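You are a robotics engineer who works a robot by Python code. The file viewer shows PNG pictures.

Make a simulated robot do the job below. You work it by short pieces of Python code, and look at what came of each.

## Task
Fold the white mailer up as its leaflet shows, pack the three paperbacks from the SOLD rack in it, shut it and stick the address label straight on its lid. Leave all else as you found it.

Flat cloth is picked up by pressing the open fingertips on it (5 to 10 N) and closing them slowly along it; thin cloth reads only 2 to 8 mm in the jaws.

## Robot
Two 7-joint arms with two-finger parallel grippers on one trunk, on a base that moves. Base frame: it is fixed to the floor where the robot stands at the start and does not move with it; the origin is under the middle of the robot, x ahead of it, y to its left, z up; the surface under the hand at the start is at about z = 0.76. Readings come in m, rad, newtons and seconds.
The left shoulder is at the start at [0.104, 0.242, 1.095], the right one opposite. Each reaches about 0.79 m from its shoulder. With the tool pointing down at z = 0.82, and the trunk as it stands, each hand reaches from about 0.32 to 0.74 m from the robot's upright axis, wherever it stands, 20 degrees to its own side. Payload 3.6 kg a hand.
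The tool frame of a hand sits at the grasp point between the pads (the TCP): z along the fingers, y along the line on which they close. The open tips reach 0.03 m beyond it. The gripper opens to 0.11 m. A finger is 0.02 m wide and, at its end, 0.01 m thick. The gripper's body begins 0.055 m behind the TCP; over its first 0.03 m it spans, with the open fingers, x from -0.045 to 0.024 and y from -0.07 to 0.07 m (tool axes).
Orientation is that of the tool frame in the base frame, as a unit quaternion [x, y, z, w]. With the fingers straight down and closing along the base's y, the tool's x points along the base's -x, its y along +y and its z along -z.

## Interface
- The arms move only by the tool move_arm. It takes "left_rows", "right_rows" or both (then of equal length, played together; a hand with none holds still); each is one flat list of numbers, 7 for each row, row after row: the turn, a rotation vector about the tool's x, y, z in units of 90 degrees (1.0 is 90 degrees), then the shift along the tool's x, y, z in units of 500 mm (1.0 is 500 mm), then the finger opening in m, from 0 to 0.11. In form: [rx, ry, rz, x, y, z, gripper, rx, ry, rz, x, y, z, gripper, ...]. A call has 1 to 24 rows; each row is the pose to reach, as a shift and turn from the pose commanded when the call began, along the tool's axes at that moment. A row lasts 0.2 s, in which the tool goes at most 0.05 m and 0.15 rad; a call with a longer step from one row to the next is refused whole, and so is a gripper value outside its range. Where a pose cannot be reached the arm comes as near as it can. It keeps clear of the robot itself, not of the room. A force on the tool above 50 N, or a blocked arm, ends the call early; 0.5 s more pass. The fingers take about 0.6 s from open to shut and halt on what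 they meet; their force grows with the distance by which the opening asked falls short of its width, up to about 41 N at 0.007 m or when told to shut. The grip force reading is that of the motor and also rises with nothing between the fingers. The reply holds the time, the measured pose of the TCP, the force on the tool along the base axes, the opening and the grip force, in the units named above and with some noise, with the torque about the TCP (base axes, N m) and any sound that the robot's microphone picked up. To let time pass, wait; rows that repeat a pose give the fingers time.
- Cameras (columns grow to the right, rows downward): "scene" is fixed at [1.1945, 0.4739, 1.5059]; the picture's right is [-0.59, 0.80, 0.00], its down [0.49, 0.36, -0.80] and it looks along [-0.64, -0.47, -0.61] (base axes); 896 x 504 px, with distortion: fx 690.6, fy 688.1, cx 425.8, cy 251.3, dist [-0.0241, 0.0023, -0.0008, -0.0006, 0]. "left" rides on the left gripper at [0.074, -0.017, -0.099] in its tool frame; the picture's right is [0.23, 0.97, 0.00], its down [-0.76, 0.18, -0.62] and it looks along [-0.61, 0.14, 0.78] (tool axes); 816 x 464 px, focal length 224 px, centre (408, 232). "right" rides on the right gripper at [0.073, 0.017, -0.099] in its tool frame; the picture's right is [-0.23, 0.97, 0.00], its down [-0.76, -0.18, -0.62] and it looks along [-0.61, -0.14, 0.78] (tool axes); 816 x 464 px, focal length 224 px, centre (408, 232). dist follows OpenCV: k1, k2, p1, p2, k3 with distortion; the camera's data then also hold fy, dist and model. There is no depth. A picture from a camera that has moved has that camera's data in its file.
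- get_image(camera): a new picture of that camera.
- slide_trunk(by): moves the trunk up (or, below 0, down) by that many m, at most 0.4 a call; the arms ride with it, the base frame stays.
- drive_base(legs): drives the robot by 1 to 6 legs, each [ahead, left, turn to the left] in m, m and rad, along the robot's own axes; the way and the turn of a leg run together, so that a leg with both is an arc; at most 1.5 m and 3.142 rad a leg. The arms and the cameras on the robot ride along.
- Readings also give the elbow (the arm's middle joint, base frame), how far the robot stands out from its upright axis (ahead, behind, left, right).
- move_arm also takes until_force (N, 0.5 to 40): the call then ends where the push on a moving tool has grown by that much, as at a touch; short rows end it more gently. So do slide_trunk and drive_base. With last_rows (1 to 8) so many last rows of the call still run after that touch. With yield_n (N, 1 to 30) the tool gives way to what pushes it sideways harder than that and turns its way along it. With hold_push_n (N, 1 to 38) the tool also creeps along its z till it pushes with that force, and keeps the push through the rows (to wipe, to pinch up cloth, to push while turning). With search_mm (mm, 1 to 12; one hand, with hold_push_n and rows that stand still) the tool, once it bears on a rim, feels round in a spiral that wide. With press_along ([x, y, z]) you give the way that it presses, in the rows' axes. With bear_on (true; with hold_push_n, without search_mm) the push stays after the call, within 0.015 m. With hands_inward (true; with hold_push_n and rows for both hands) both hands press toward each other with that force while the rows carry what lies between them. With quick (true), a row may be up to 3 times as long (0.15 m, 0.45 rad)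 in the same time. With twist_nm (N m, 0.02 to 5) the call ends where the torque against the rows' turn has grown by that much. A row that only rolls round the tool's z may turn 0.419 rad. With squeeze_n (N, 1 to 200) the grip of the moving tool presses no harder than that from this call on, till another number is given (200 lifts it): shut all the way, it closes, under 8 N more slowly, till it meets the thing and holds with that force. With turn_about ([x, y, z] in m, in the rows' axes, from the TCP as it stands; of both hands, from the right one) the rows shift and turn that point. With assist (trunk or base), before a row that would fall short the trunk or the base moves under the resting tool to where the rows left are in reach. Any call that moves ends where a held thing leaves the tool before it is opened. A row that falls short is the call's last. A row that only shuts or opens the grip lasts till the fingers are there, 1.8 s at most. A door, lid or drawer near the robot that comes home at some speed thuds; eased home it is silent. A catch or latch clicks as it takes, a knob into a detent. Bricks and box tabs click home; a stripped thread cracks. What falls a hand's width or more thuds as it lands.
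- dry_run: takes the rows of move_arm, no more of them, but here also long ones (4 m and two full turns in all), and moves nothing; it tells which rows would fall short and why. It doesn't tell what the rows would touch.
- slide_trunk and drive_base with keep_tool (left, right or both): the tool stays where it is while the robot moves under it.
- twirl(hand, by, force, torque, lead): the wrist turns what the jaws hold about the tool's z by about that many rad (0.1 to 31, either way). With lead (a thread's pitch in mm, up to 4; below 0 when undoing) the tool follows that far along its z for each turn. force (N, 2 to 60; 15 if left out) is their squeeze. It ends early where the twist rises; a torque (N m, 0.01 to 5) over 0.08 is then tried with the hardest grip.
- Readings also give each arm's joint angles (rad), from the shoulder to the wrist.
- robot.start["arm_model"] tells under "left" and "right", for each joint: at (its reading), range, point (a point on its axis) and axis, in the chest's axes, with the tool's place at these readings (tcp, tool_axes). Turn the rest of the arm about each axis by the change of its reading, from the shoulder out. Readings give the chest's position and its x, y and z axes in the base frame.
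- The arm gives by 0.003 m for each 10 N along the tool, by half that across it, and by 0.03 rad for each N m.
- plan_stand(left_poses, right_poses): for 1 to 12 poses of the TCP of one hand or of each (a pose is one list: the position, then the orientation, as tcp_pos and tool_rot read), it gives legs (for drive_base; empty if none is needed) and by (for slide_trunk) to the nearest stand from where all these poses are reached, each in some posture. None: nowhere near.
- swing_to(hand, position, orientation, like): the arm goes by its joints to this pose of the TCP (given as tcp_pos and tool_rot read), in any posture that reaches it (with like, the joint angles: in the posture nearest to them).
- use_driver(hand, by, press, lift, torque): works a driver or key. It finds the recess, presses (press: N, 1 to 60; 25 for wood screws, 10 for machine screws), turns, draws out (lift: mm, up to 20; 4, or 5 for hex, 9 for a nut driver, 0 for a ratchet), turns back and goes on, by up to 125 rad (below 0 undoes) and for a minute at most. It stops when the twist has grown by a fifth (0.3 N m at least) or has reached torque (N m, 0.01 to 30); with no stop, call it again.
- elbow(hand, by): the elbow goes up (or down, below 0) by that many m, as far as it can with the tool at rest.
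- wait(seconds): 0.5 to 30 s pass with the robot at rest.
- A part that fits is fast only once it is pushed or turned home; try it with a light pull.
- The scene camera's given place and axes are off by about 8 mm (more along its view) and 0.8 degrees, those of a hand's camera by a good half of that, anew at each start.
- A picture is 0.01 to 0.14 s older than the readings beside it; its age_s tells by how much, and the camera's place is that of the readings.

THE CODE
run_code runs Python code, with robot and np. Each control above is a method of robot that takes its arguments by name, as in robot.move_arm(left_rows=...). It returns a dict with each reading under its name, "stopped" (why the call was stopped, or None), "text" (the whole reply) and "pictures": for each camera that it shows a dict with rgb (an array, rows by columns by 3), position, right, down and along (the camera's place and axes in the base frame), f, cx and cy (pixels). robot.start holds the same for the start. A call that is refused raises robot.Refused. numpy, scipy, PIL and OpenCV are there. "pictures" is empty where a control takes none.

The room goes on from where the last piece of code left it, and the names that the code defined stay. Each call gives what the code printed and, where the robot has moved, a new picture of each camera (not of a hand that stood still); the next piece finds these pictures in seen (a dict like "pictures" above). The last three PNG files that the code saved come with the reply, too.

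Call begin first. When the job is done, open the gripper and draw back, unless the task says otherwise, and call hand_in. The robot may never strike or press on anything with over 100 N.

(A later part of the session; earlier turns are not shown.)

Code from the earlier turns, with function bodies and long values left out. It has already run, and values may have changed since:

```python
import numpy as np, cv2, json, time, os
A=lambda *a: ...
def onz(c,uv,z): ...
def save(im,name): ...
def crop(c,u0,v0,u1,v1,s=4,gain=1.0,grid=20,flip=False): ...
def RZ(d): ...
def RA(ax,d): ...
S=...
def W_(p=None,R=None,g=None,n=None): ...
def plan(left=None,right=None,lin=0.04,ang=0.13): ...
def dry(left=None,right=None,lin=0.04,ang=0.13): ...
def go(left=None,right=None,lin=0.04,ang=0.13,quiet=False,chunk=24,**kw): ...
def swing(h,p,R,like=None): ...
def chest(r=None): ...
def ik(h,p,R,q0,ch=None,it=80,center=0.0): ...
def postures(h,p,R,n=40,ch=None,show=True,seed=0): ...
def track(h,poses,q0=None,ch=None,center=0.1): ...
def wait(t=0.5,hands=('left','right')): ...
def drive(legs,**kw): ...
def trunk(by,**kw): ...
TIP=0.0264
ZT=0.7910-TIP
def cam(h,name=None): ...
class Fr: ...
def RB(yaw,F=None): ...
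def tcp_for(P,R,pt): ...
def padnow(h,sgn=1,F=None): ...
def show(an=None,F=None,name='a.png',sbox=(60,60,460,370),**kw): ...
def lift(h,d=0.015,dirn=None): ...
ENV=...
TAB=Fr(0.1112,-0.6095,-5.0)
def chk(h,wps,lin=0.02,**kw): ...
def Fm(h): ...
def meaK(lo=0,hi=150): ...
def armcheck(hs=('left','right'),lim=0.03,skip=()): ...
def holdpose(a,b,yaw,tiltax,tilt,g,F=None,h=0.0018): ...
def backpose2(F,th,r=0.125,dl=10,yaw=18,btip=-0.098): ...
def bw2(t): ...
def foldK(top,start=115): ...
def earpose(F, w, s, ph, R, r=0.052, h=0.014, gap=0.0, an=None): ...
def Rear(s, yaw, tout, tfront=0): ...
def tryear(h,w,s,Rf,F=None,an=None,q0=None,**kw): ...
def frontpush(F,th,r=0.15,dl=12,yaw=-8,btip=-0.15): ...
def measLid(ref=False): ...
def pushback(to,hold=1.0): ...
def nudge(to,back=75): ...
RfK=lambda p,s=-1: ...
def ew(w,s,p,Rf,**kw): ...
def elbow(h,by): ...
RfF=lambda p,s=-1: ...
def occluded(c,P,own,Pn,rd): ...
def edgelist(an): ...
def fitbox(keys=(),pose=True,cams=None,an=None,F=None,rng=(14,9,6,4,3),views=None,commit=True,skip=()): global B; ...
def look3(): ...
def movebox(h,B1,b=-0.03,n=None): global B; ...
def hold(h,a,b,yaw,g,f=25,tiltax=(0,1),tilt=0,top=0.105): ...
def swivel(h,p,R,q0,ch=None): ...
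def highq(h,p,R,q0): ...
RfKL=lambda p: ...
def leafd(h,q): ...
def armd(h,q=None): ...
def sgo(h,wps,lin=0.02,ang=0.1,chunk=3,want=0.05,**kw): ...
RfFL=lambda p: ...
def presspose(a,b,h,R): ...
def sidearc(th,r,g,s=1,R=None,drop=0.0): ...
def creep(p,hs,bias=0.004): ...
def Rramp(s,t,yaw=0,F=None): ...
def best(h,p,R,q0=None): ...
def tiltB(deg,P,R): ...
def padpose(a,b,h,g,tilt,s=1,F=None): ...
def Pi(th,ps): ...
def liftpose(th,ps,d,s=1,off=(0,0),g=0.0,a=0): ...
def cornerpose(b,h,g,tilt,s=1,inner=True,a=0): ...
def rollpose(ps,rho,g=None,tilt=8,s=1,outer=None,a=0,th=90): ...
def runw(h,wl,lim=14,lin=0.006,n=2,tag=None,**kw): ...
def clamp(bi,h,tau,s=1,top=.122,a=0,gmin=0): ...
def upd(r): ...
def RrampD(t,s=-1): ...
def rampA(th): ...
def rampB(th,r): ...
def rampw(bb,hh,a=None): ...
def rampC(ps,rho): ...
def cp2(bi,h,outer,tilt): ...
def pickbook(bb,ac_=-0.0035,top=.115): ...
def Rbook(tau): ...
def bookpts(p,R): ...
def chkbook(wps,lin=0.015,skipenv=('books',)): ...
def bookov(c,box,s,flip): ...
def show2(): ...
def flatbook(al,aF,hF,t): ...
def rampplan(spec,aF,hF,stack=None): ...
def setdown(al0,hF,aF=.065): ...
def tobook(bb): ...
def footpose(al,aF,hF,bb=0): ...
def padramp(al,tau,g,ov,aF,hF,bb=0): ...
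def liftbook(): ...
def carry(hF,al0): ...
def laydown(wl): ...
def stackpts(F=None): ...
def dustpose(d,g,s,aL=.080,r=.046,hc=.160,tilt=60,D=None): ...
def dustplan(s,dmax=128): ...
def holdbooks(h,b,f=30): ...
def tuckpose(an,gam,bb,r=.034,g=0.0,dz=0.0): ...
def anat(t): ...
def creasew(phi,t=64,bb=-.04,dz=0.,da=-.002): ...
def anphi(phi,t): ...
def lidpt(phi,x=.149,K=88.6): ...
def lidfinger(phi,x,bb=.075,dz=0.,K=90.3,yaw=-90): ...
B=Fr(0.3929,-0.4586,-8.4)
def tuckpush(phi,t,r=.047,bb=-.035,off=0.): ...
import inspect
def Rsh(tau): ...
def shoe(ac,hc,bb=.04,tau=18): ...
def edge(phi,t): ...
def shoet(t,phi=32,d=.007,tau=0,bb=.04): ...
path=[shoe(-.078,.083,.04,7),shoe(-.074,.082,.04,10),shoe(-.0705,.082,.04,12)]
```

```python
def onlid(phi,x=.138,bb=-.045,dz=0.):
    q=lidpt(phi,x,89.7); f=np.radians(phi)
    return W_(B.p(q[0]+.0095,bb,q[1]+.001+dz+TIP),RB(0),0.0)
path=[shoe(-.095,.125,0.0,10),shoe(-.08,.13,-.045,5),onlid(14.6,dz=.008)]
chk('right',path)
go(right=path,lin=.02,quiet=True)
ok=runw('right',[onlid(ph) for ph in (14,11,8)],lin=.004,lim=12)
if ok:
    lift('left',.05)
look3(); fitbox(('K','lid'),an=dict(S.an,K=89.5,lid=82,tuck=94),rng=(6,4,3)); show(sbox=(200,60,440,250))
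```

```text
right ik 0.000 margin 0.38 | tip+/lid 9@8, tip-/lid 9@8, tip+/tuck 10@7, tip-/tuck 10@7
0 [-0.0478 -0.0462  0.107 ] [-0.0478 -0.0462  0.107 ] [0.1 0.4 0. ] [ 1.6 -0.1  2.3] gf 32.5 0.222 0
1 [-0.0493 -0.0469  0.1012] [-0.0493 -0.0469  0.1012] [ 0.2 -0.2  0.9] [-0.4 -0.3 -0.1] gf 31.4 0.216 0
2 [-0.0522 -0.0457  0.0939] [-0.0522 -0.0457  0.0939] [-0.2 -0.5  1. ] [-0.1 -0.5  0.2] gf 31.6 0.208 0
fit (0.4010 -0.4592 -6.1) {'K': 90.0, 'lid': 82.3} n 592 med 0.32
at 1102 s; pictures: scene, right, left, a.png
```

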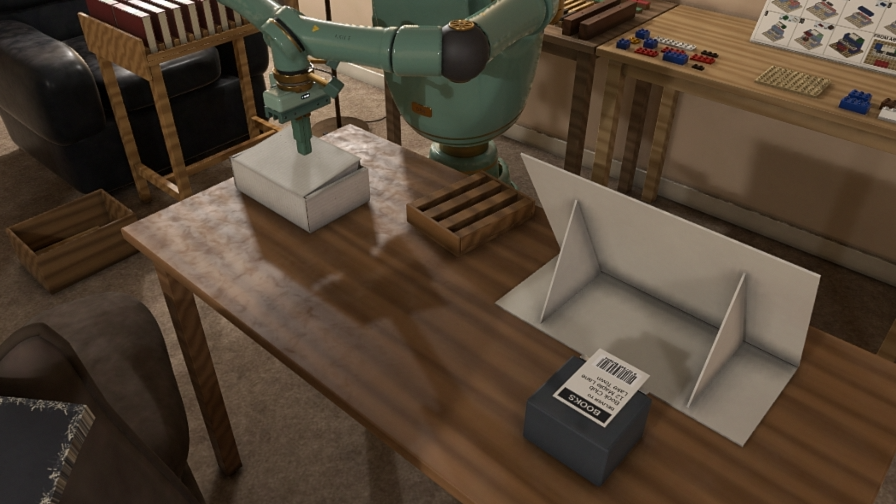

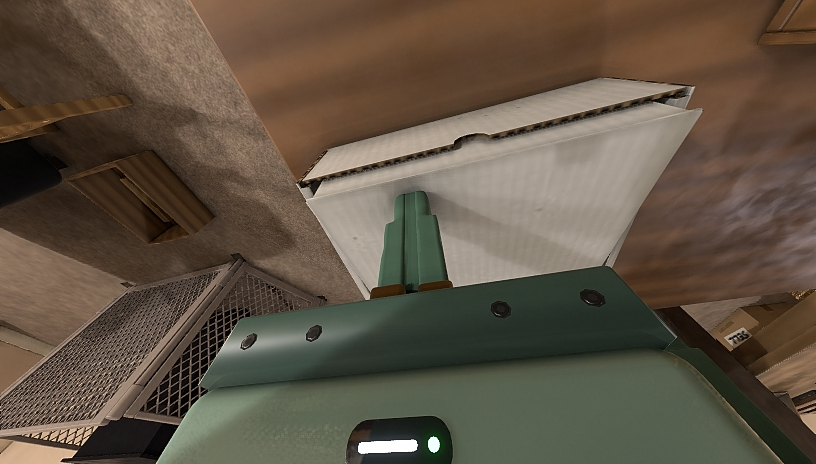

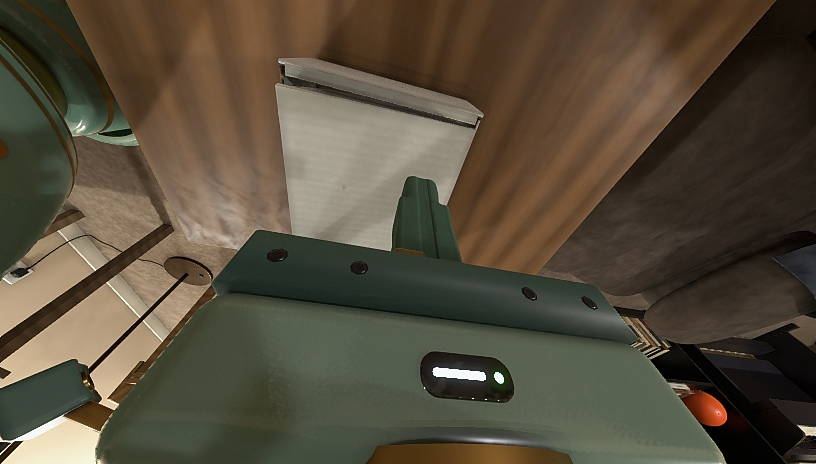

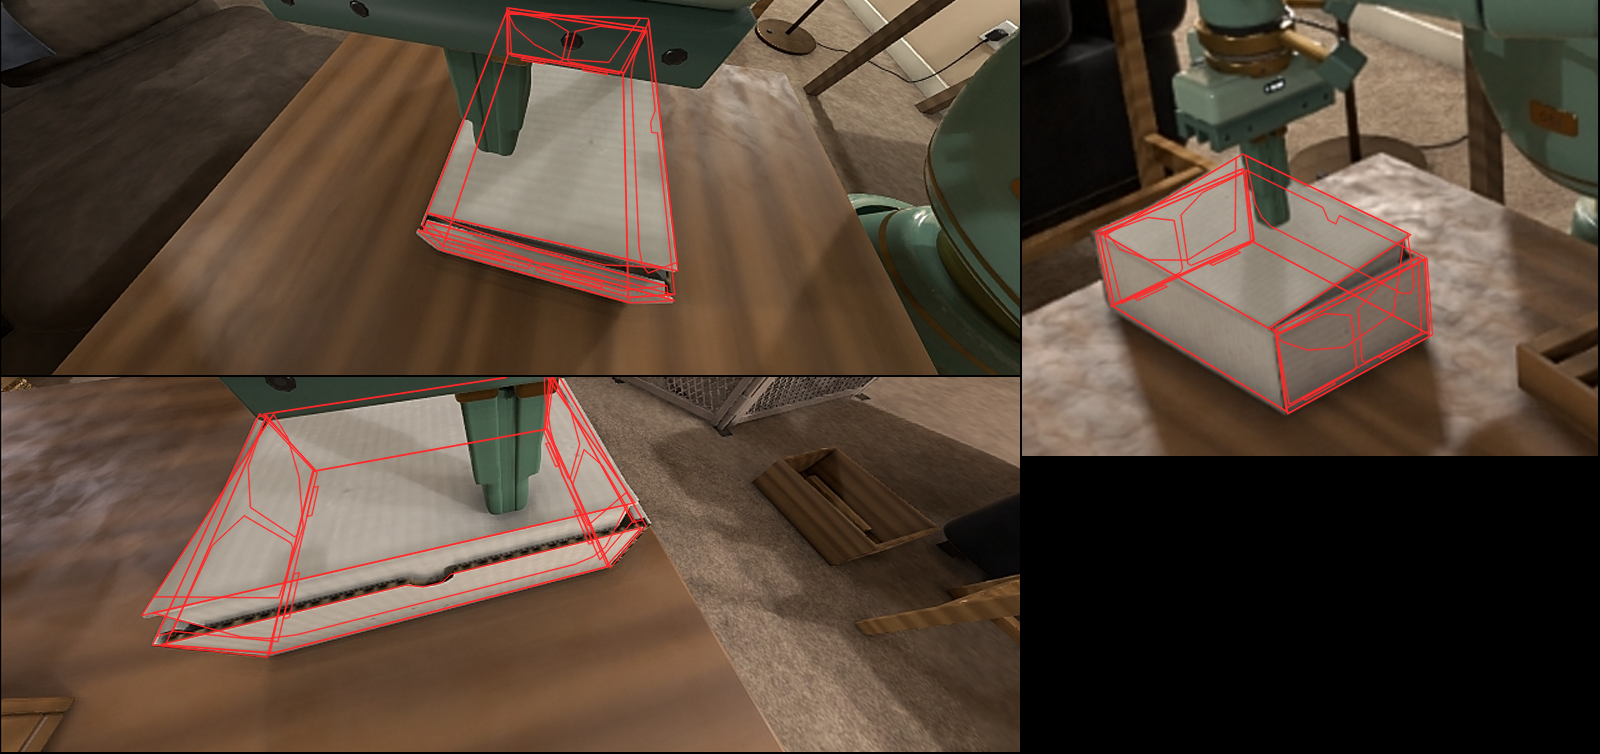

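```python
ok=runw('right',[onlid(ph) for ph in (5,3,1.5,0.5,-.5)],lin=.002,lim=10,n=3)
look3(); fitbox(('K','lid'),an=dict(S.an,K=90,lid=90,tuck=92),rng=(4,3)); show(sbox=(200,60,440,250))
print(S.texts[-3:])
```

```text
0 [-0.0509 -0.0467  0.0879] [-0.0509 -0.0467  0.0879] [-0.3 -0.4  1.1] [ 0.1 -0.2  0.4] gf 31.7 0.201 0
1 [-0.0505 -0.0466  0.0821] [-0.0505 -0.0466  0.0821] [0.2 0.6 1. ] [ 0.3  0.1 -0.3] gf 31.5 0.196 0
2 [-0.0521 -0.0461  0.0782] [-0.0521 -0.0461  0.0782] [ 0.2 -1.1  0.5] [-0.2 -0.3  0.2] gf 31.6 0.192 0
3 [-0.0517 -0.0465  0.0753] [-0.0517 -0.0465  0.0753] [-0.4  0.4  0.8] [ 0.2  0.3 -0.5] gf 31.7 0.191 0
4 [-0.0521 -0.0473  0.0729] [-0.0521 -0.0473  0.0729] [-0.6 -0.2  1.5] [-0.  -0.1  0.1] gf 31.4 0.187 0
fit (0.4011 -0.4594 -6.0) {'K': 90.4, 'lid': 90.2} n 657 med 0.37
[(654.8, ['heard: click, click']), (742.0, ['heard: click, click'])]
at 1108 s; pictures: scene, right, a.png
```

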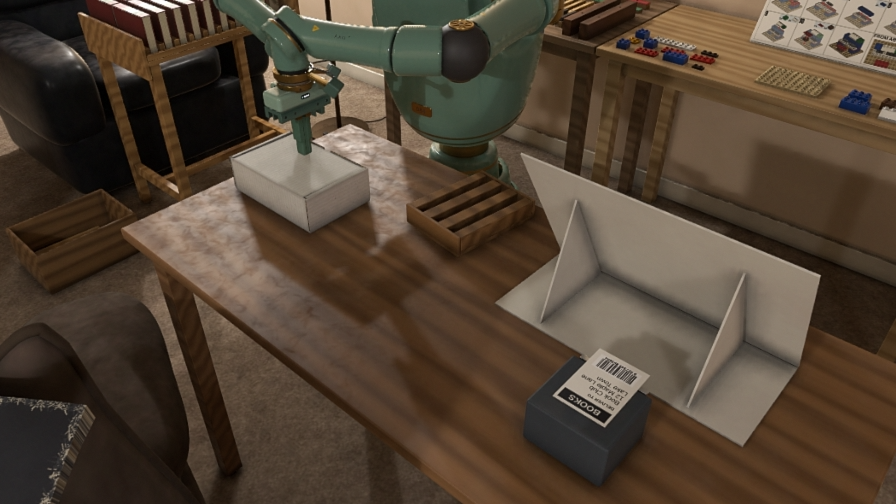

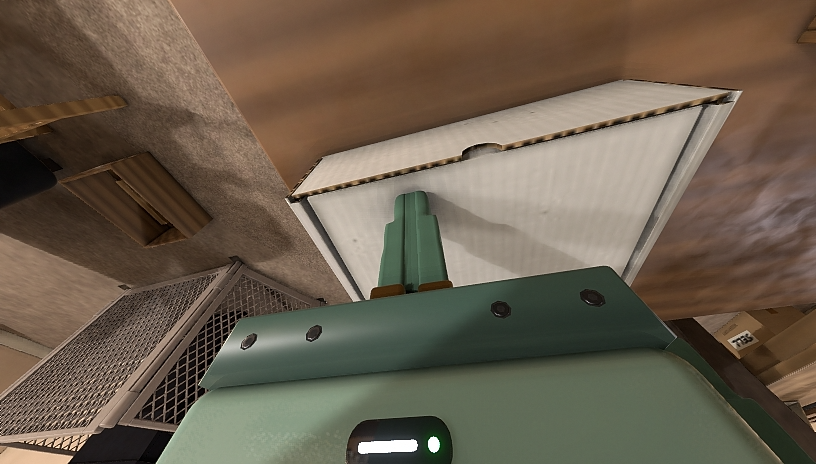

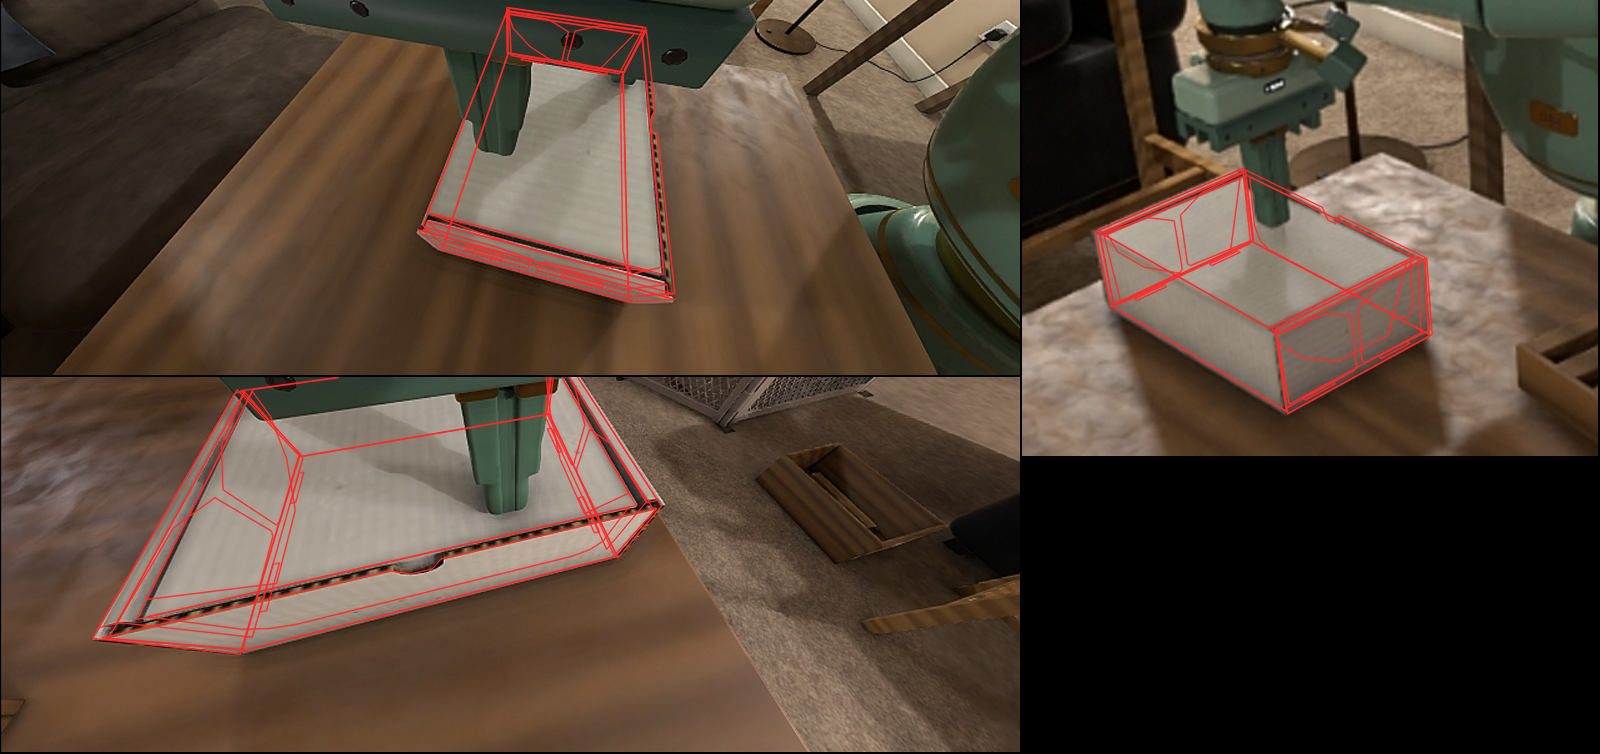

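```python
ok=runw('right',[onlid(ph) for ph in (-1.2,-2,-2.8,-3.4)],lin=.002,lim=4,n=3)
print(S.texts[-2:])
```

```text
0 [-0.0514 -0.0458  0.0701] [-0.0514 -0.0458  0.0701] [0.  0.5 0.8] [-0.1  0.1 -0.2] gf 31.5 0.185 0
1 [-0.0514 -0.0459  0.0699] [-0.0514 -0.0459  0.0699] [0.1 1.1 5.8] [0.1 0.1 0.1] gf 31.7 0.185 0
halt
[(654.8, ['heard: click, click']), (742.0, ['heard: click, click'])]
at 1110 s; pictures: scene
```

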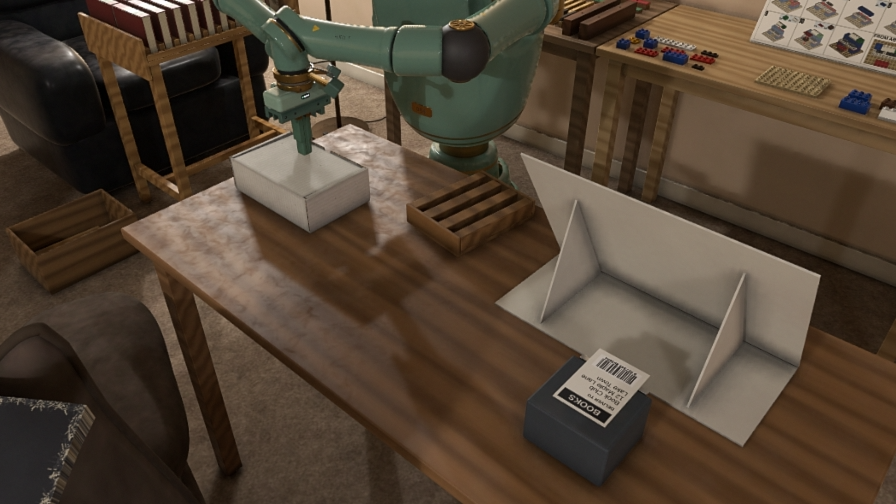

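```python
ok=runw('right',[onlid(ph) for ph in (-1,1,4)],lin=.002,lim=8,n=3)
look3(); fitbox(('K','lid'),an=dict(S.an,K=90,lid=90.5,tuck=92),rng=(4,3))
wait(10)
look3(); fitbox(('K','lid'),rng=(4,3)); show(sbox=(200,60,440,250))
save(crop(S.c['right'],270,60,760,310,3),'r.png')
```

```text
0 [-0.0509 -0.0461  0.0705] [-0.0509 -0.0461  0.0705] [-0.1  0.2 -0. ] [ 0.1  0.1 -0.3] gf 31.4 0.186 0
1 [-0.052  -0.0466  0.0761] [-0.052  -0.0466  0.0761] [-0.4 -0.1 -0.2] [ 0.2 -0.3 -0.2] gf 31.5 0.191 0
2 [-0.0515 -0.0464  0.0839] [-0.0515 -0.0464  0.0839] [-0.3 -0.  -0.1] [-0.2  0.1 -0.2] gf 31.6 0.197 0
fit (0.4011 -0.4597 -6.0) {'K': 89.6, 'lid': 91.4} n 670 med 0.38
L p [ 0.4454 -0.3879  0.9283] z [-0.    0.01 -1.  ] y [ 0.99 -0.1  -0.  ] F [-0.5, -0.6, -0.4] w 0.0001 gf 30.2
R p [ 0.3452 -0.5005  0.8748] z [-0.01  0.01 -1.  ] y [0.11 0.99 0.01] F [0.5, 0.5, 0.3] w 0.0 gf 32.2
fit (0.4012 -0.4599 -6.0) {'K': 89.4, 'lid': 91.9} n 669 med 0.35
at 1124 s; pictures: scene, right, a.png, r.png
```

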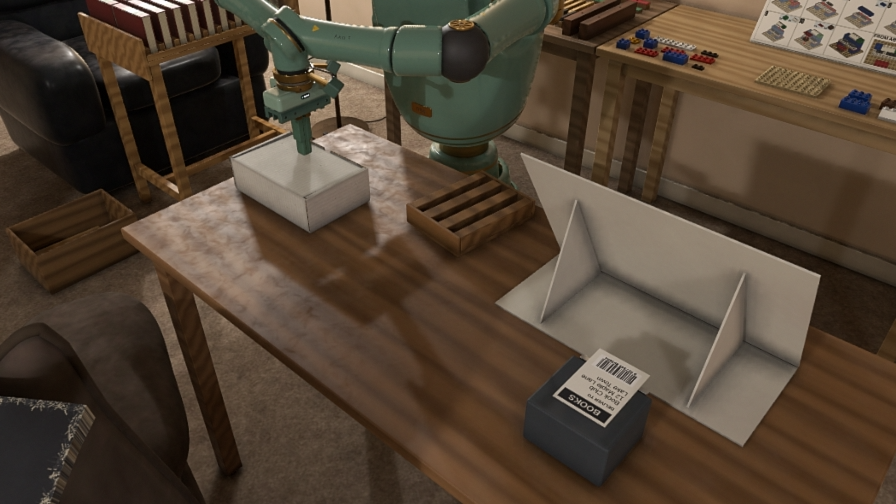

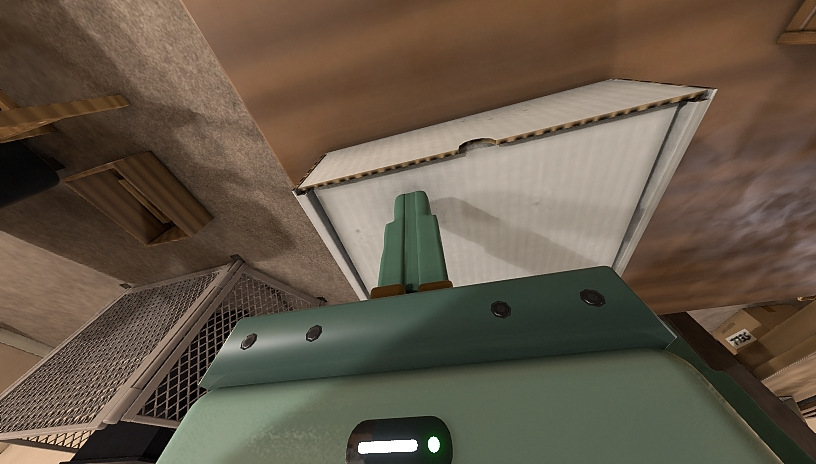

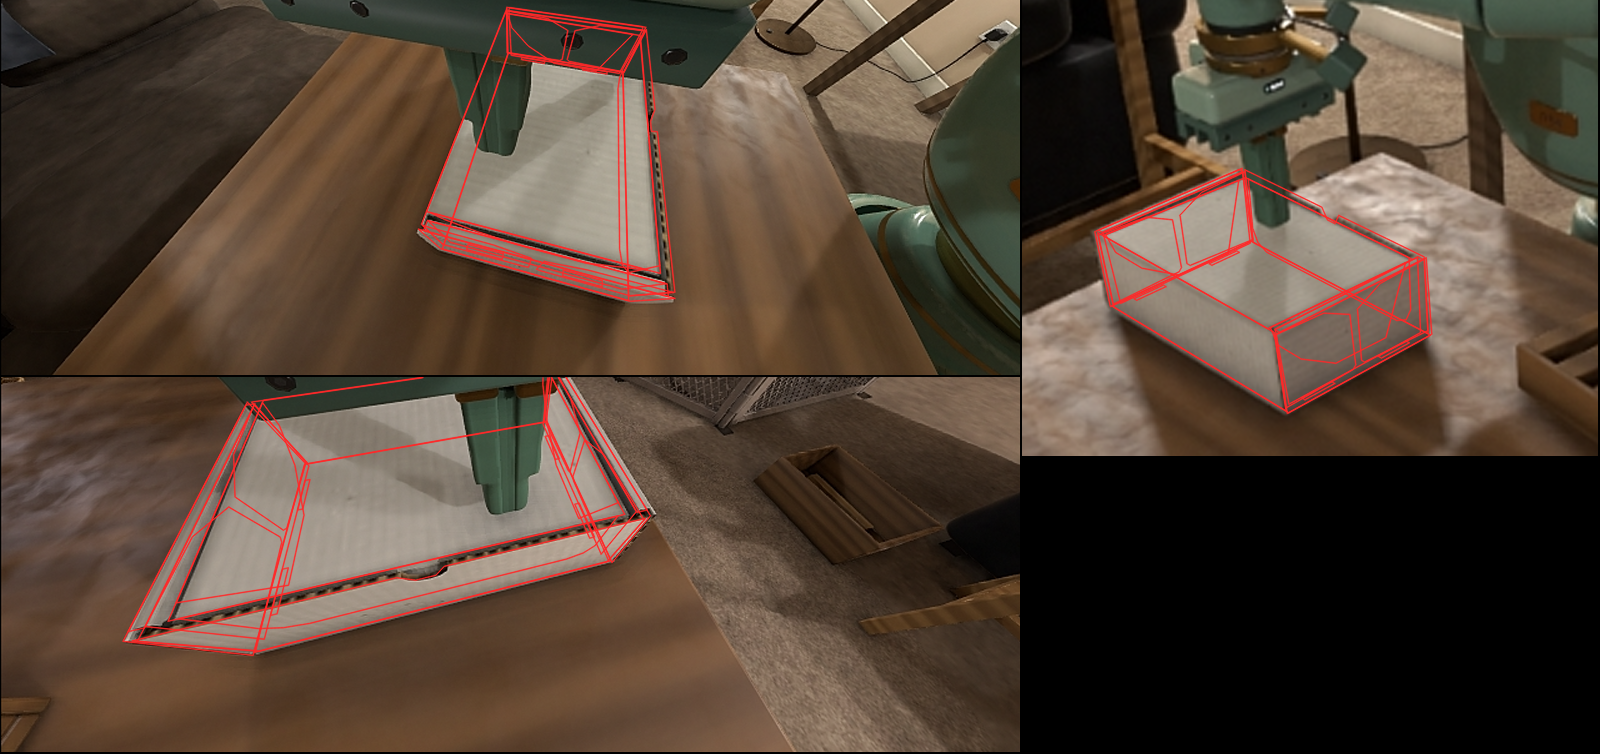

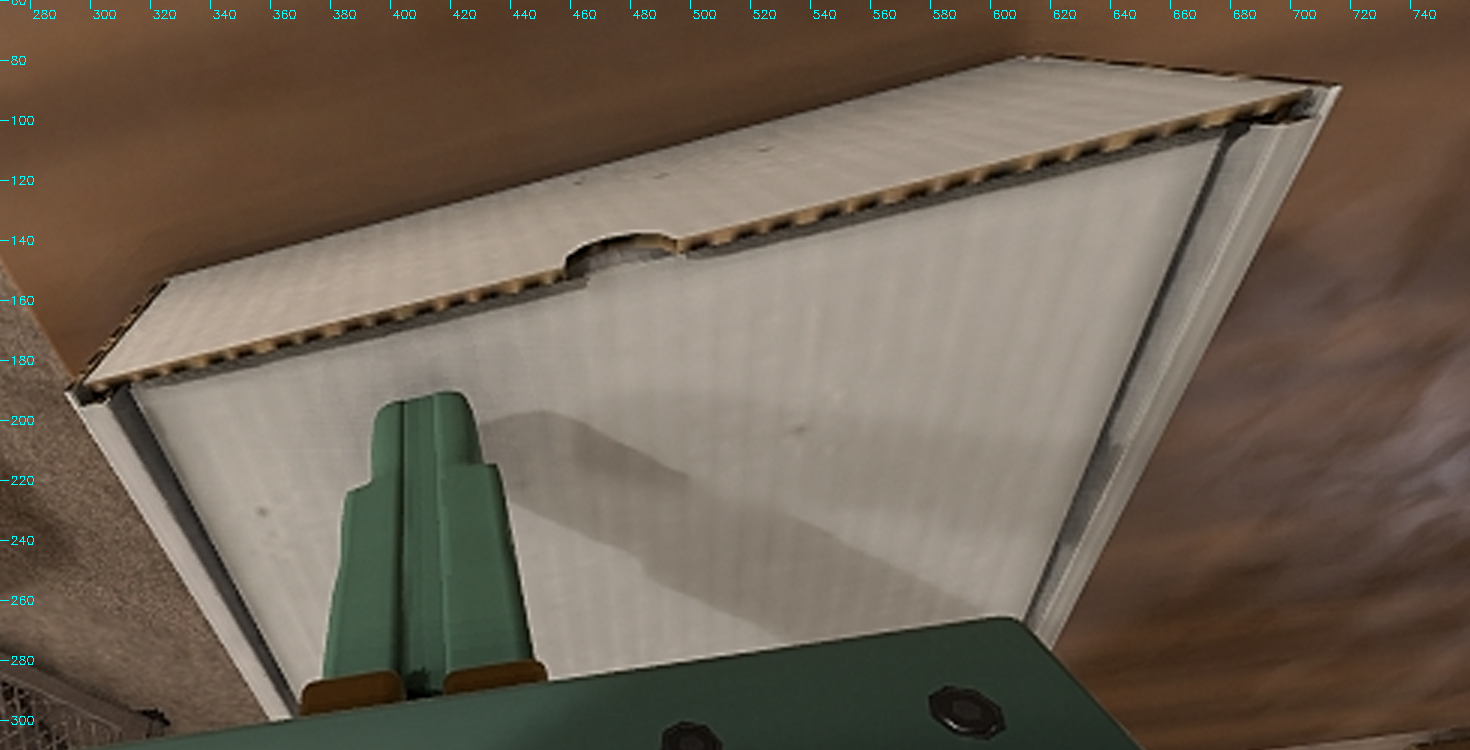

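```python
Bbox=B; anbox=dict(S.an)
lift('right',.10); lift('left',.06)
c_=cam('scene')
save(crop(c_,480,300,760,500,5),'s.png')
import os; print(os.getcwd(),[f for f in os.listdir('.') if f.endswith('png')])
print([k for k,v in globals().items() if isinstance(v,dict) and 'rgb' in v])
print({k:(v if k not in('books',) else '') for k,v in ENV.items()} if isinstance(ENV,dict) and False else {k:np.round([np.min(v,0),np.max(v,0)],3).tolist() for k,v in ENV.items()})
print(TAB if not hasattr(TAB,'o') else (TAB.o,TAB.deg))
```

```text
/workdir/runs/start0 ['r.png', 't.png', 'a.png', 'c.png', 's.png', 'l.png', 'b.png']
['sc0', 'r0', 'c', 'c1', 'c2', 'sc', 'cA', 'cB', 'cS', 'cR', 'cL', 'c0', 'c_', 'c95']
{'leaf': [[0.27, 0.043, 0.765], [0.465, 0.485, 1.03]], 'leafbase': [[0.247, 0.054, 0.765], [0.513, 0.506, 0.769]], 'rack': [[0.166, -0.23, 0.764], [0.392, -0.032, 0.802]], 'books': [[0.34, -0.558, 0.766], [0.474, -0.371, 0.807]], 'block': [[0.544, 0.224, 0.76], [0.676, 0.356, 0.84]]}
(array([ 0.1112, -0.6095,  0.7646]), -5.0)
at 1128 s; pictures: scene, right, left, s.png
```

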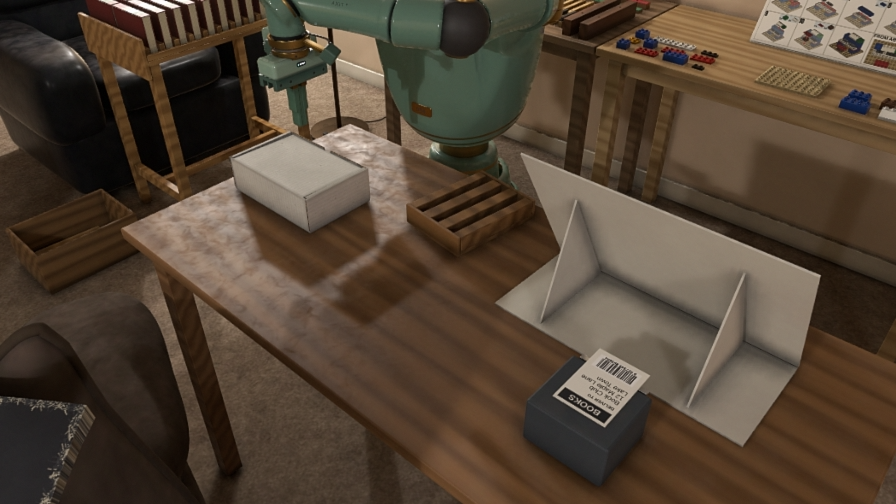

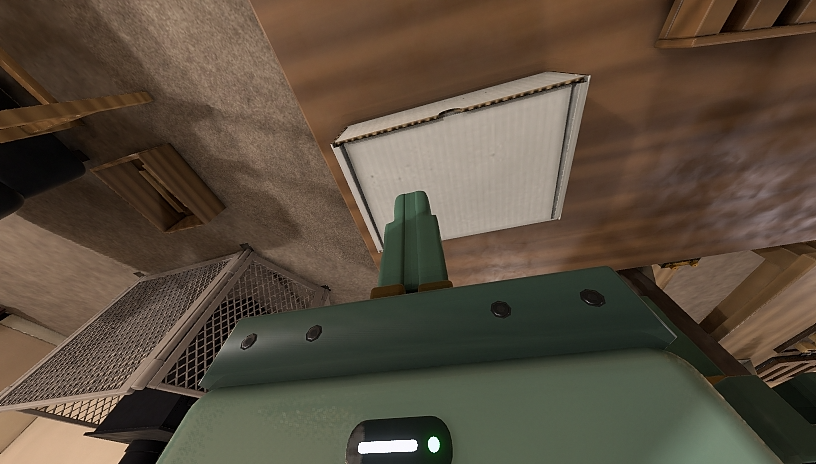

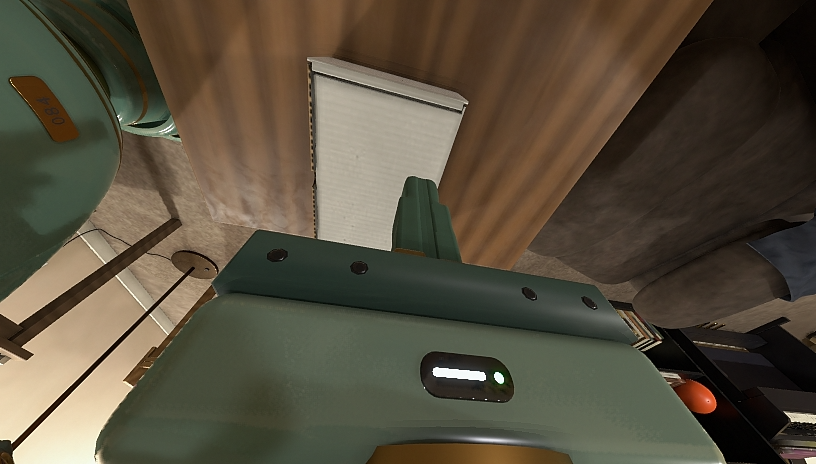

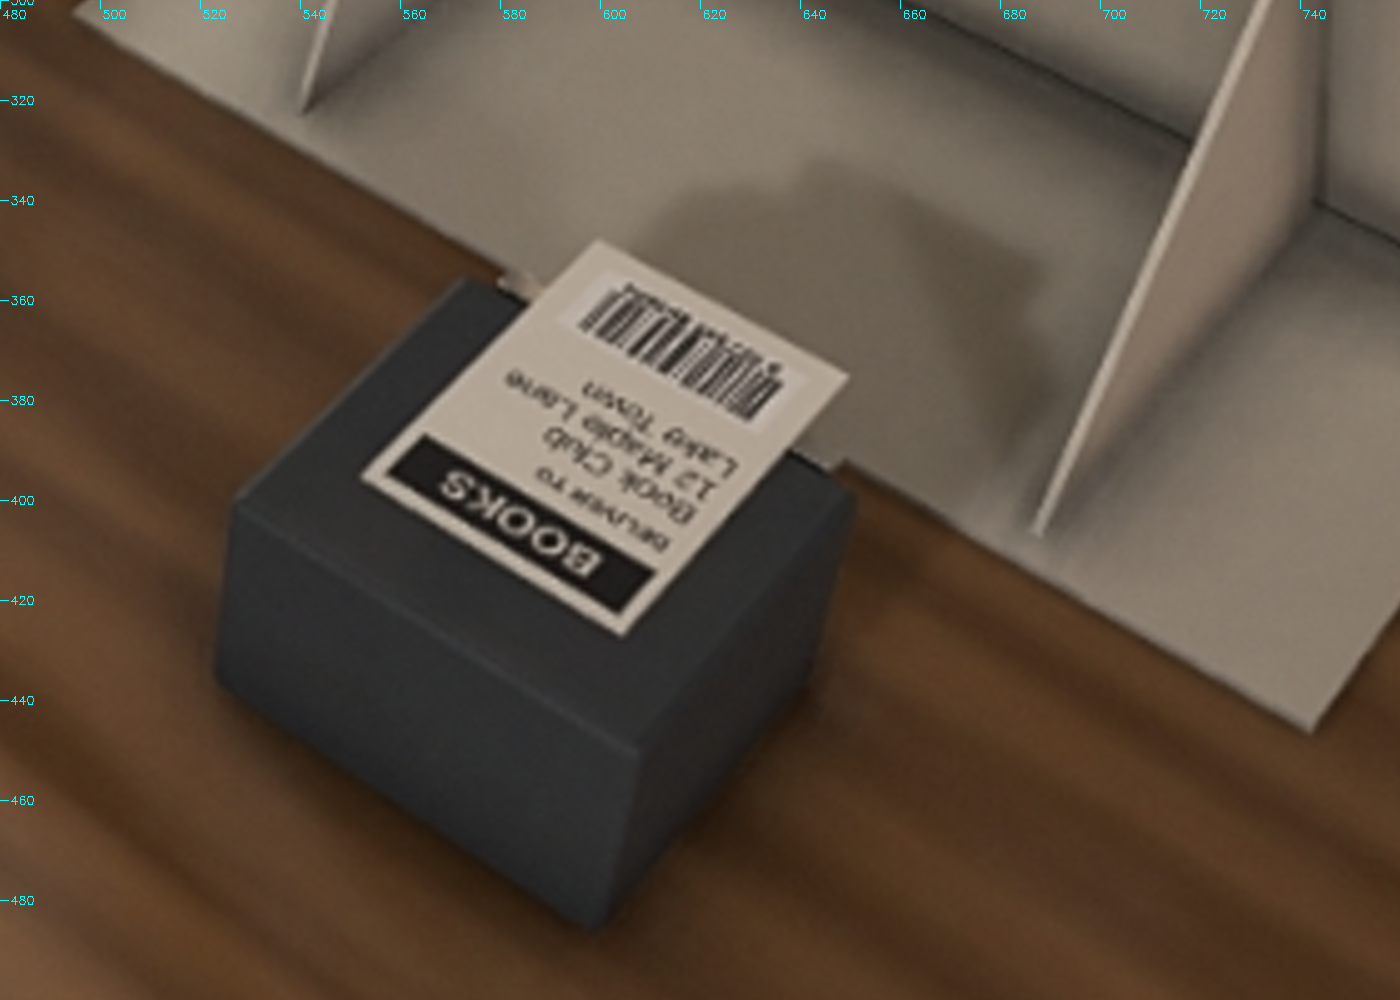

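```python
sc=cam('scene')
for n,uv,z in [('lab near R',(599.5,348),.84),('lab near L',(650,375),.84),('lab far L',(604.5,427),.84),('lab far R',(552,395),.84),
               ('blk nearR',(573.5,355.5),.838),('blk farR',(527,400),.838),('blk farL',(607.5,450),.838),('blk nearL',(651,399.5),.838),
               ('blk farR bot',(522.5,436),ZT),('blk farL bot',(598.5,486.5),ZT),('blk nearL bot',(641,436),ZT),
               ('gusR tip',(540.5,322.5),ZT+.003),('gusL tip',(687.5,407),ZT+.003),('base R',(495,302.5),ZT+.003),('base L',(742.5,446),ZT+.003)]:
    print(n,np.round(onz(sc,*uv,z) if True else 0,4))
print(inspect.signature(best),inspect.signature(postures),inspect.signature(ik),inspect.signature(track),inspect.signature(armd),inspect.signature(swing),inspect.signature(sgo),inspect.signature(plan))
print({k:v for k,v in S.r.items() if k not in('text','pictures')})
for j in robot.start['arm_model']['right']['joints'] if 'joints' in robot.start['arm_model']['right'] else [robot.start['arm_model']['right']]: print(j)
```

```text
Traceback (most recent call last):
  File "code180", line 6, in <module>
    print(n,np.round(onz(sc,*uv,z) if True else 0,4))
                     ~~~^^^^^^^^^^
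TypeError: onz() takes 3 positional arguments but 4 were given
at 1128 s; pictures: none, as the robot has not moved
```

```python
for n,uv,z in [('lab near R',(599.5,348),.84),('lab near L',(650,375),.84),('lab far L',(604.5,427),.84),('lab far R',(552,395),.84),
               ('blk nearR',(573.5,355.5),.838),('blk farR',(527,400),.838),('blk farL',(607.5,450),.838),('blk nearL',(651,399.5),.838),
               ('blk farR bot',(522.5,436),ZT),('blk farL bot',(598.5,486.5),ZT),('blk nearL bot',(641,436),ZT),
               ('gusR tip',(540.5,322.5),ZT+.003),('gusL tip',(687.5,407),ZT+.003),('base R',(495,302.5),ZT+.003),('base L',(742.5,446),ZT+.003)]:
    print(n,np.round(onz(sc,uv,z),4))
print({k:v for k,v in S.r.items() if k not in('text','pictures')})
print(robot.start['arm_model']['right'])
```

```text
lab near R [0.5263 0.248  0.84  ]
lab near L [0.533  0.3229 0.84  ]
lab far L [0.6457 0.3125 0.84  ]
lab far R [0.6384 0.2369 0.84  ]
blk nearR [0.558  0.2254 0.838 ]
blk farR [0.6626 0.2149 0.838 ]
blk farL [0.6729 0.3297 0.838 ]
blk nearL [0.5698 0.3401 0.838 ]
blk farR bot [0.6614 0.2137 0.7646]
blk farL bot [0.6725 0.3291 0.7646]
blk nearL bot [0.5688 0.34   0.7646]
gusR tip [0.4566 0.124  0.7676]
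gusL tip [0.4872 0.372  0.7676]
base R [0.4583 0.0404 0.7676]
base L [0.5088 0.4534 0.7676]
{'stopped': None, 'time_s': 1127.6, 'left_tcp_pos': [0.4434, -0.3896, 0.9869], 'left_tool_rot': [0.742, 0.67, 0.001, -0.004], 'left_force': [-1.2, -1.0, 0.0], 'left_ft_torque': [0.01, 0.03, 0.02], 'left_grip_width': 0.0001, 'left_gripper_force': 30.3, 'left_joint angles': [1.88, 0.283, -1.527, 1.461, 2.337, -2.037, 0.264], 'left_elbow': [0.3287, -0.126, 1.154], 'right_tcp_pos': [0.3455, -0.4985, 0.975], 'right_tool_rot': [0.057, 0.998, 0.002, -0.002], 'right_force': [0.4, -0.2, -0.6], 'right_ft_torque': [0.0, 0.0, 0.01], 'right_grip_width': 0.0, 'right_gripper_force': 31.9, 'right_joint angles': [2.077, 0.443, -1.766, 1.913, 2.327, -1.7, 1.984], 'right_elbow': [0.2564, -0.7711, 1.1996], "left joints allow a turn about the tool's z of": [3.665, -3.316], 'trunk travel left (down, up)': [-0.239, 0.524], 'robot x, y, heading': [-0.0905, -0.3995, -0.07], 'stands out': [0.593, 0.322, 0.364, 0.412], 'chest position': [-0.0191, -0.4028, 1.1244], 'chest axes': [[0.9753, -0.0698, -0.2096], [0.0714, 0.9974, 0.0], [0.2091, -0.015, 0.9778]]}
{'at': [2.12075, 0.13142, -1.1973, 2.10731, -1.84673, 2.17293, -1.82247], 'range': [[-1.15192, 2.96706], [-0.40143, 2.56563], [-2.56563, 2.56563], [0.03491, 2.51327], [-2.86234, 2.86234], [-2.86234, 2.86234], [-3.00197, 3.00197]], 'point': [[0.0194, -0.1739, 0.0001], [0.0194, -0.2419, 0.0001], [0.0985, -0.2542, 0.0487], [0.2805, -0.2559, 0.1728], [0.2537, -0.1662, 0.1967], [0.1546, 0.0023, 0.2079], [0.1675, 0.0024, 0.1545]], 'axis': [[0.0, -1.0, -0.0002], [0.5231, 0.0002, -0.8523], [0.8449, -0.1312, 0.5185], [-0.5278, -0.3618, 0.7685], [-0.5065, 0.8604, 0.0573], [-0.6969, 0.2166, -0.6837], [0.2359, 0.0007, -0.9718]], 'slides': [False, False, False, False,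 False, False, False], 'tcp': [0.1994, 0.0025, 0.0233], 'tool_axes': [[-0.9718, 0.0007, -0.2359], [0.0006, 1.0, 0.0008], [0.2359, 0.0007, -0.9718]]}
at 1128 s; pictures: none, as the robot has not moved
```

```python
print(chest())
c0_,A0_=chest()
bx,by,bh=S.r['robot x, y, heading']
def chat(x,y,hd,z=None):
    R0=RZ(np.degrees(bh)); R1=RZ(hd)
    p=R1@R0.T@(c0_-A(bx,by,0))+A(x,y,0)
    if z is not None: p[2]=z
    return (p,R1@R0.T@A0_)
Lb=Fr(.5859,.2801,-5.5); HLAB=.84-ZT
def Rside(F,tilt,yaw=0):
    z=F.v(0,1); x=F.v(1,0)
    R=np.c_[x,np.cross(z,x),z]
    return RZ(yaw)@RA(x,-tilt)@R
Rp=Rside(Lb,8,-0); print(Rp.round(2))
pp=tcp_for(Lb.p(-.044,-.018,HLAB),Rp,A(0,0,TIP)); print(pp)
for st in [(-.02,.1,0),(-.02,0,0),(-.02,.2,0),(-.02,.1,-20),(-.02,0.0,20)]:
    print(st); postures('right',pp,Rp,ch=chat(*st,z=1.095))
Rq=Rside(B,22); pq=tcp_for(B.p(-.044,-.037,.088),Rq,A(0,0,TIP))
for st in [(-.09,-.4,-4),(-.15,-.45,0)]:
    print('place',st); postures('right',pq,Rq,ch=chat(*st))
```

```text
(array([-0.0191, -0.4028,  1.1244]), array([[ 0.9753,  0.0714,  0.2091],
       [-0.0698,  0.9974, -0.015 ],
       [-0.2096,  0.    ,  0.9778]]))
[[ 1.   -0.01  0.09]
 [-0.1  -0.14  0.99]
 [ 0.   -0.99 -0.14]]
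[0.5379 0.2404 0.8437]
(-0.02, 0.1, 0)
[ 1.2   0.16 -1.34  1.14 -0.78  0.61 -0.18] margin 0.56 elbow [ 0.33 -0.16  0.92]
[ 1.    0.07 -0.95  1.14 -1.4   0.82  0.01] margin 0.47 elbow [ 0.3  -0.14  0.88]
[ 1.64  0.08 -2.16  1.14 -2.05 -0.7   2.38] margin 0.41 elbow [ 0.38 -0.14  1.03]
[ 0.84 -0.1  -0.56  1.14  1.84 -1.12 -2.55] margin 0.30 elbow [ 0.27 -0.09  0.85]
(-0.02, 0, 0)
[ 1.16 -0.21 -1.15  0.74 -1.04  0.7  -0.2 ] margin 0.19 elbow [ 0.32 -0.15  0.93]
[ 1.55 -0.24 -2.16  0.74 -2.13 -0.69  2.57] margin 0.16 elbow [ 0.36 -0.14  1.01]
[ 1.   -0.33 -0.66  0.74  1.9  -0.93 -2.79] margin 0.07 elbow [ 0.29 -0.12  0.9 ]
(-0.02, 0.2, 0)
[ 1.07  0.39 -1.13  1.32 -1.01  0.79 -0.13] margin 0.79 elbow [ 0.3  -0.14  0.9 ]
[ 0.86  0.25 -0.73  1.32 -1.54  1.06 -0.02] margin 0.65 elbow [ 0.27 -0.1   0.86]
[ 0.72  0.   -0.32  1.32  1.9  -1.43 -2.42] margin 0.40 elbow [ 0.25 -0.03  0.83]
[ 1.69  0.33 -2.21  1.32 -2.1  -0.8   2.4 ] margin 0.36 elbow [ 0.37 -0.12  1.05]
(-0.02, 0.1, -20)
(-0.02, 0.0, 20)
[ 1.21  0.44 -1.41  1.38 -0.32  0.21 -0.31] margin 0.84 elbow [ 0.42 -0.21  0.94]
[ 1.14  0.43 -1.3   1.38 -0.72  0.25  0.01] margin 0.83 elbow [ 0.41 -0.21  0.92]
[ 0.85  0.26 -0.78  1.38 -1.64  0.61  0.37] margin 0.67 elbow [ 0.36 -0.18  0.86]
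[ 1.52  0.41 -1.91  1.38 -1.87 -0.39  1.87] margin 0.65 elbow [ 0.45 -0.19  1.01]
[ 0.73  0.11 -0.51  1.38  1.65 -0.85 -2.41] margin 0.51 elbow [ 0.32 -0.15  0.83]
place (-0.09, -0.4, -4)
[ 1.34  0.95 -1.63  1.89 -0.79  0.58 -0.08] margin 0.62 elbow [ 0.15 -0.89  1.03]
[ 0.84  0.86 -0.98  1.89 -1.39  0.9   0.19] margin 0.62 elbow [ 0.11 -0.88  0.95]
[ 0.57  0.66 -0.57  1.89 -1.76  1.24  0.19] margin 0.62 elbow [ 0.08 -0.83  0.89]
[ 0.43  0.37 -0.24  1.89  2.01 -1.67 -2.09] margin 0.62 elbow [ 0.07 -0.76  0.84]
[ 1.97  0.71 -2.49  1.89 -2.31 -0.6   2.27] margin 0.08 elbow [ 0.22 -0.85  1.14]
[ 0.45 -0.28  0.3   1.89  2.84  2.84 -0.96] margin 0.02 elbow [ 0.09 -0.57  0.83]
[-1.08  2.55  0.48  1.89 -2.01 -0.73  2.11] margin 0.02 elbow [ 0.23 -0.83  1.17]
place (-0.15, -0.45, 0)
[ 1.31  0.82 -1.54  1.73 -0.86  0.59  0.02] margin 0.79 elbow [ 0.15 -0.9   1.02]
[ 0.96  0.75 -1.05  1.73 -1.38  0.86  0.23] margin 0.79 elbow [ 0.12 -0.88  0.95]
[ 0.72  0.59 -0.66  1.73 -1.75  1.17  0.23] margin 0.79 elbow [ 0.09 -0.85  0.9 ]
[ 0.56  0.29 -0.28  1.73  1.91 -1.61 -2.11] margin 0.69 elbow [ 0.07 -0.77  0.85]
[ 1.93  0.61 -2.43  1.73 -2.24 -0.61  2.33] margin 0.13 elbow [ 0.21 -0.85  1.14]
[ 0.59 -0.38  0.39  1.73  2.8   2.68 -0.9 ] margin 0.02 elbow [ 0.07 -0.58  0.86]
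at 1128 s; pictures: none, as the robot has not moved
```

```python
trunk(.18)
pL,RL_=S.cmd['left']
wl_=[W_(A(.40,-.14,1.19),RL_,0.0)]
print(dry(left=wl_)['text']); chk('left',wl_)
go(left=wl_,lin=.04)
Rv=Rside(B,15); pv=A(.42,-.46,1.20)
postures('right',pv,Rv)
```

```text
L p [ 0.4432 -0.389   1.1678] z [ 0.01  0.   -1.  ] y [ 0.99 -0.1   0.01] F [-0.7, -0.2, 1.1] w 0.0001 gf 30.9
R p [ 0.3454 -0.5004  1.1546] z [-0.01  0.   -1.  ] y [ 0.11  0.99 -0.  ] F [0.4, 0.1, 0.3] w 0.0 gf 31.6
left [1.731, 0.187, -1.545, 1.176, 2.309, -2.025, 0.066] elbow [0.2741, -0.1496, 1.3367]
right [2.002, 0.367, -1.909, 1.696, 2.374, -1.602, 1.751] elbow [0.2088, -0.7456, 1.4036]
base [-0.0904, -0.3995, -0.07] chest [-0.0721, -0.3998, 1.3036] travel [-0.419, 0.344] out [0.592, 0.322, 0.337, 0.395]
dry: every row is in reach
every row is in reach
left ik 0.000 margin 0.46 | 
L p [ 0.4005 -0.1397  1.1918] z [ 0.  0. -1.] y [ 0.99 -0.1   0.  ] F [-0.9, -0.1, 1.3] w 0.0001 gf 30.9
[ 1.3   0.63 -1.24  1.53 -1.02  0.92  0.21] margin 0.99 elbow [ 0.17 -0.82  1.22]
[ 1.55  0.66 -1.61  1.53 -0.57  0.78 -0.02] margin 0.95 elbow [ 0.18 -0.83  1.28]
[ 0.99  0.44 -0.7   1.53 -1.62  1.29  0.32] margin 0.84 elbow [ 0.17 -0.78  1.15]
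[ 0.84  0.2  -0.35  1.53  2.07 -1.65 -1.92] margin 0.61 elbow [ 0.16 -0.71  1.1 ]
[ 2.05  0.45 -2.43  1.53 -2.17 -0.9   2.79] margin 0.14 elbow [ 0.19 -0.78  1.4 ]
at 1132 s; pictures: scene, right, left
```

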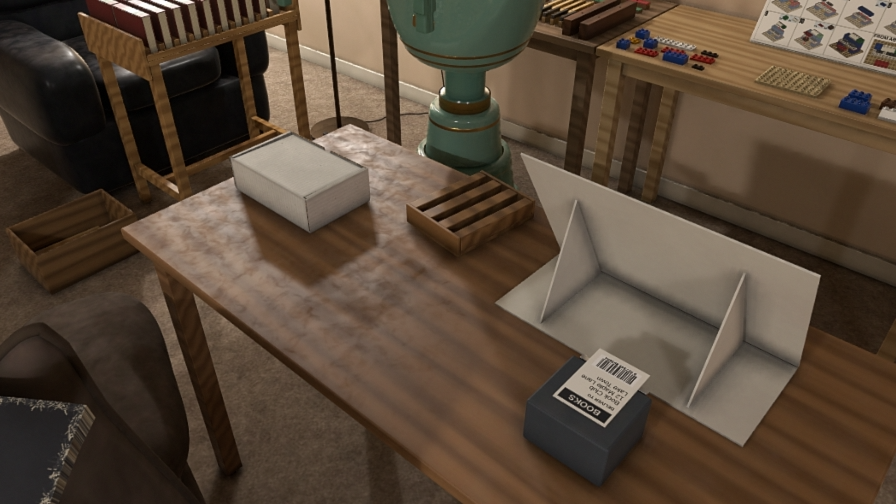

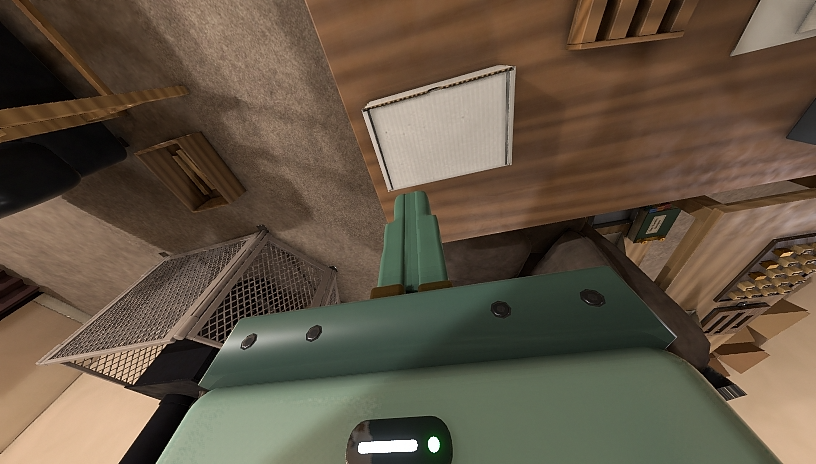

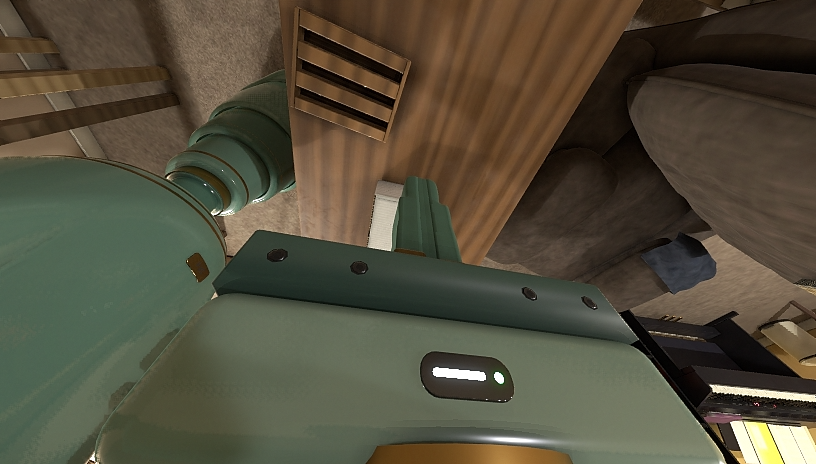

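```python
swing('right',pv,Rv,like=[1.45,.65,-1.45,1.53,-.8,.85,.1])
print(S.r['right_joint angles'],S.r['right_elbow'],S.r['left_elbow'],S.r['stands out'])
if not S.r['stopped']:
    drive([[-.06,0,0.07],[0,.50,0]])
    print(S.r['robot x, y, heading'],S.r['stopped'])
```

```text
R p [ 0.4199 -0.46    1.1983] z [ 0.1   0.96 -0.26] y [-0.03 -0.25 -0.97] F [-0.7, 0.3, -0.5] w 0.0 gf 31.6
[1.449, 0.66, -1.442, 1.539, -0.78, 0.833, 0.11] [0.1807, -0.8299, 1.2521] [0.1945, 0.056, 1.3348] [0.616, 0.322, 0.539, 0.48]
L p [0.3198 0.4031 1.1923] z [ 0.    0.01 -1.  ] y [ 1.   -0.03 -0.  ] F [-0.2, 0.6, -0.1] w 0.0001 gf 30.5
R p [0.364  0.0869 1.1998] z [ 0.03  0.97 -0.26] y [-0.01 -0.26 -0.97] F [0.0, 0.1, 0.3] w 0.0 gf 31.5
left [1.813, 0.918, -1.541, 1.689, 2.44, -2.145, -0.075] elbow [0.0948, 0.5821, 1.3346]
right [1.45, 0.66, -1.442, 1.539, -0.78, 0.831, 0.11] elbow [0.149, -0.2973, 1.2501]
base [-0.1562, 0.1079, 0.005] chest [-0.1304, 0.1087, 1.2968] travel [-0.411, 0.352] out [0.616, 0.303, 0.539, 0.479]
[-0.1562, 0.1079, 0.005] None
at 1141 s; pictures: scene, right, left
```

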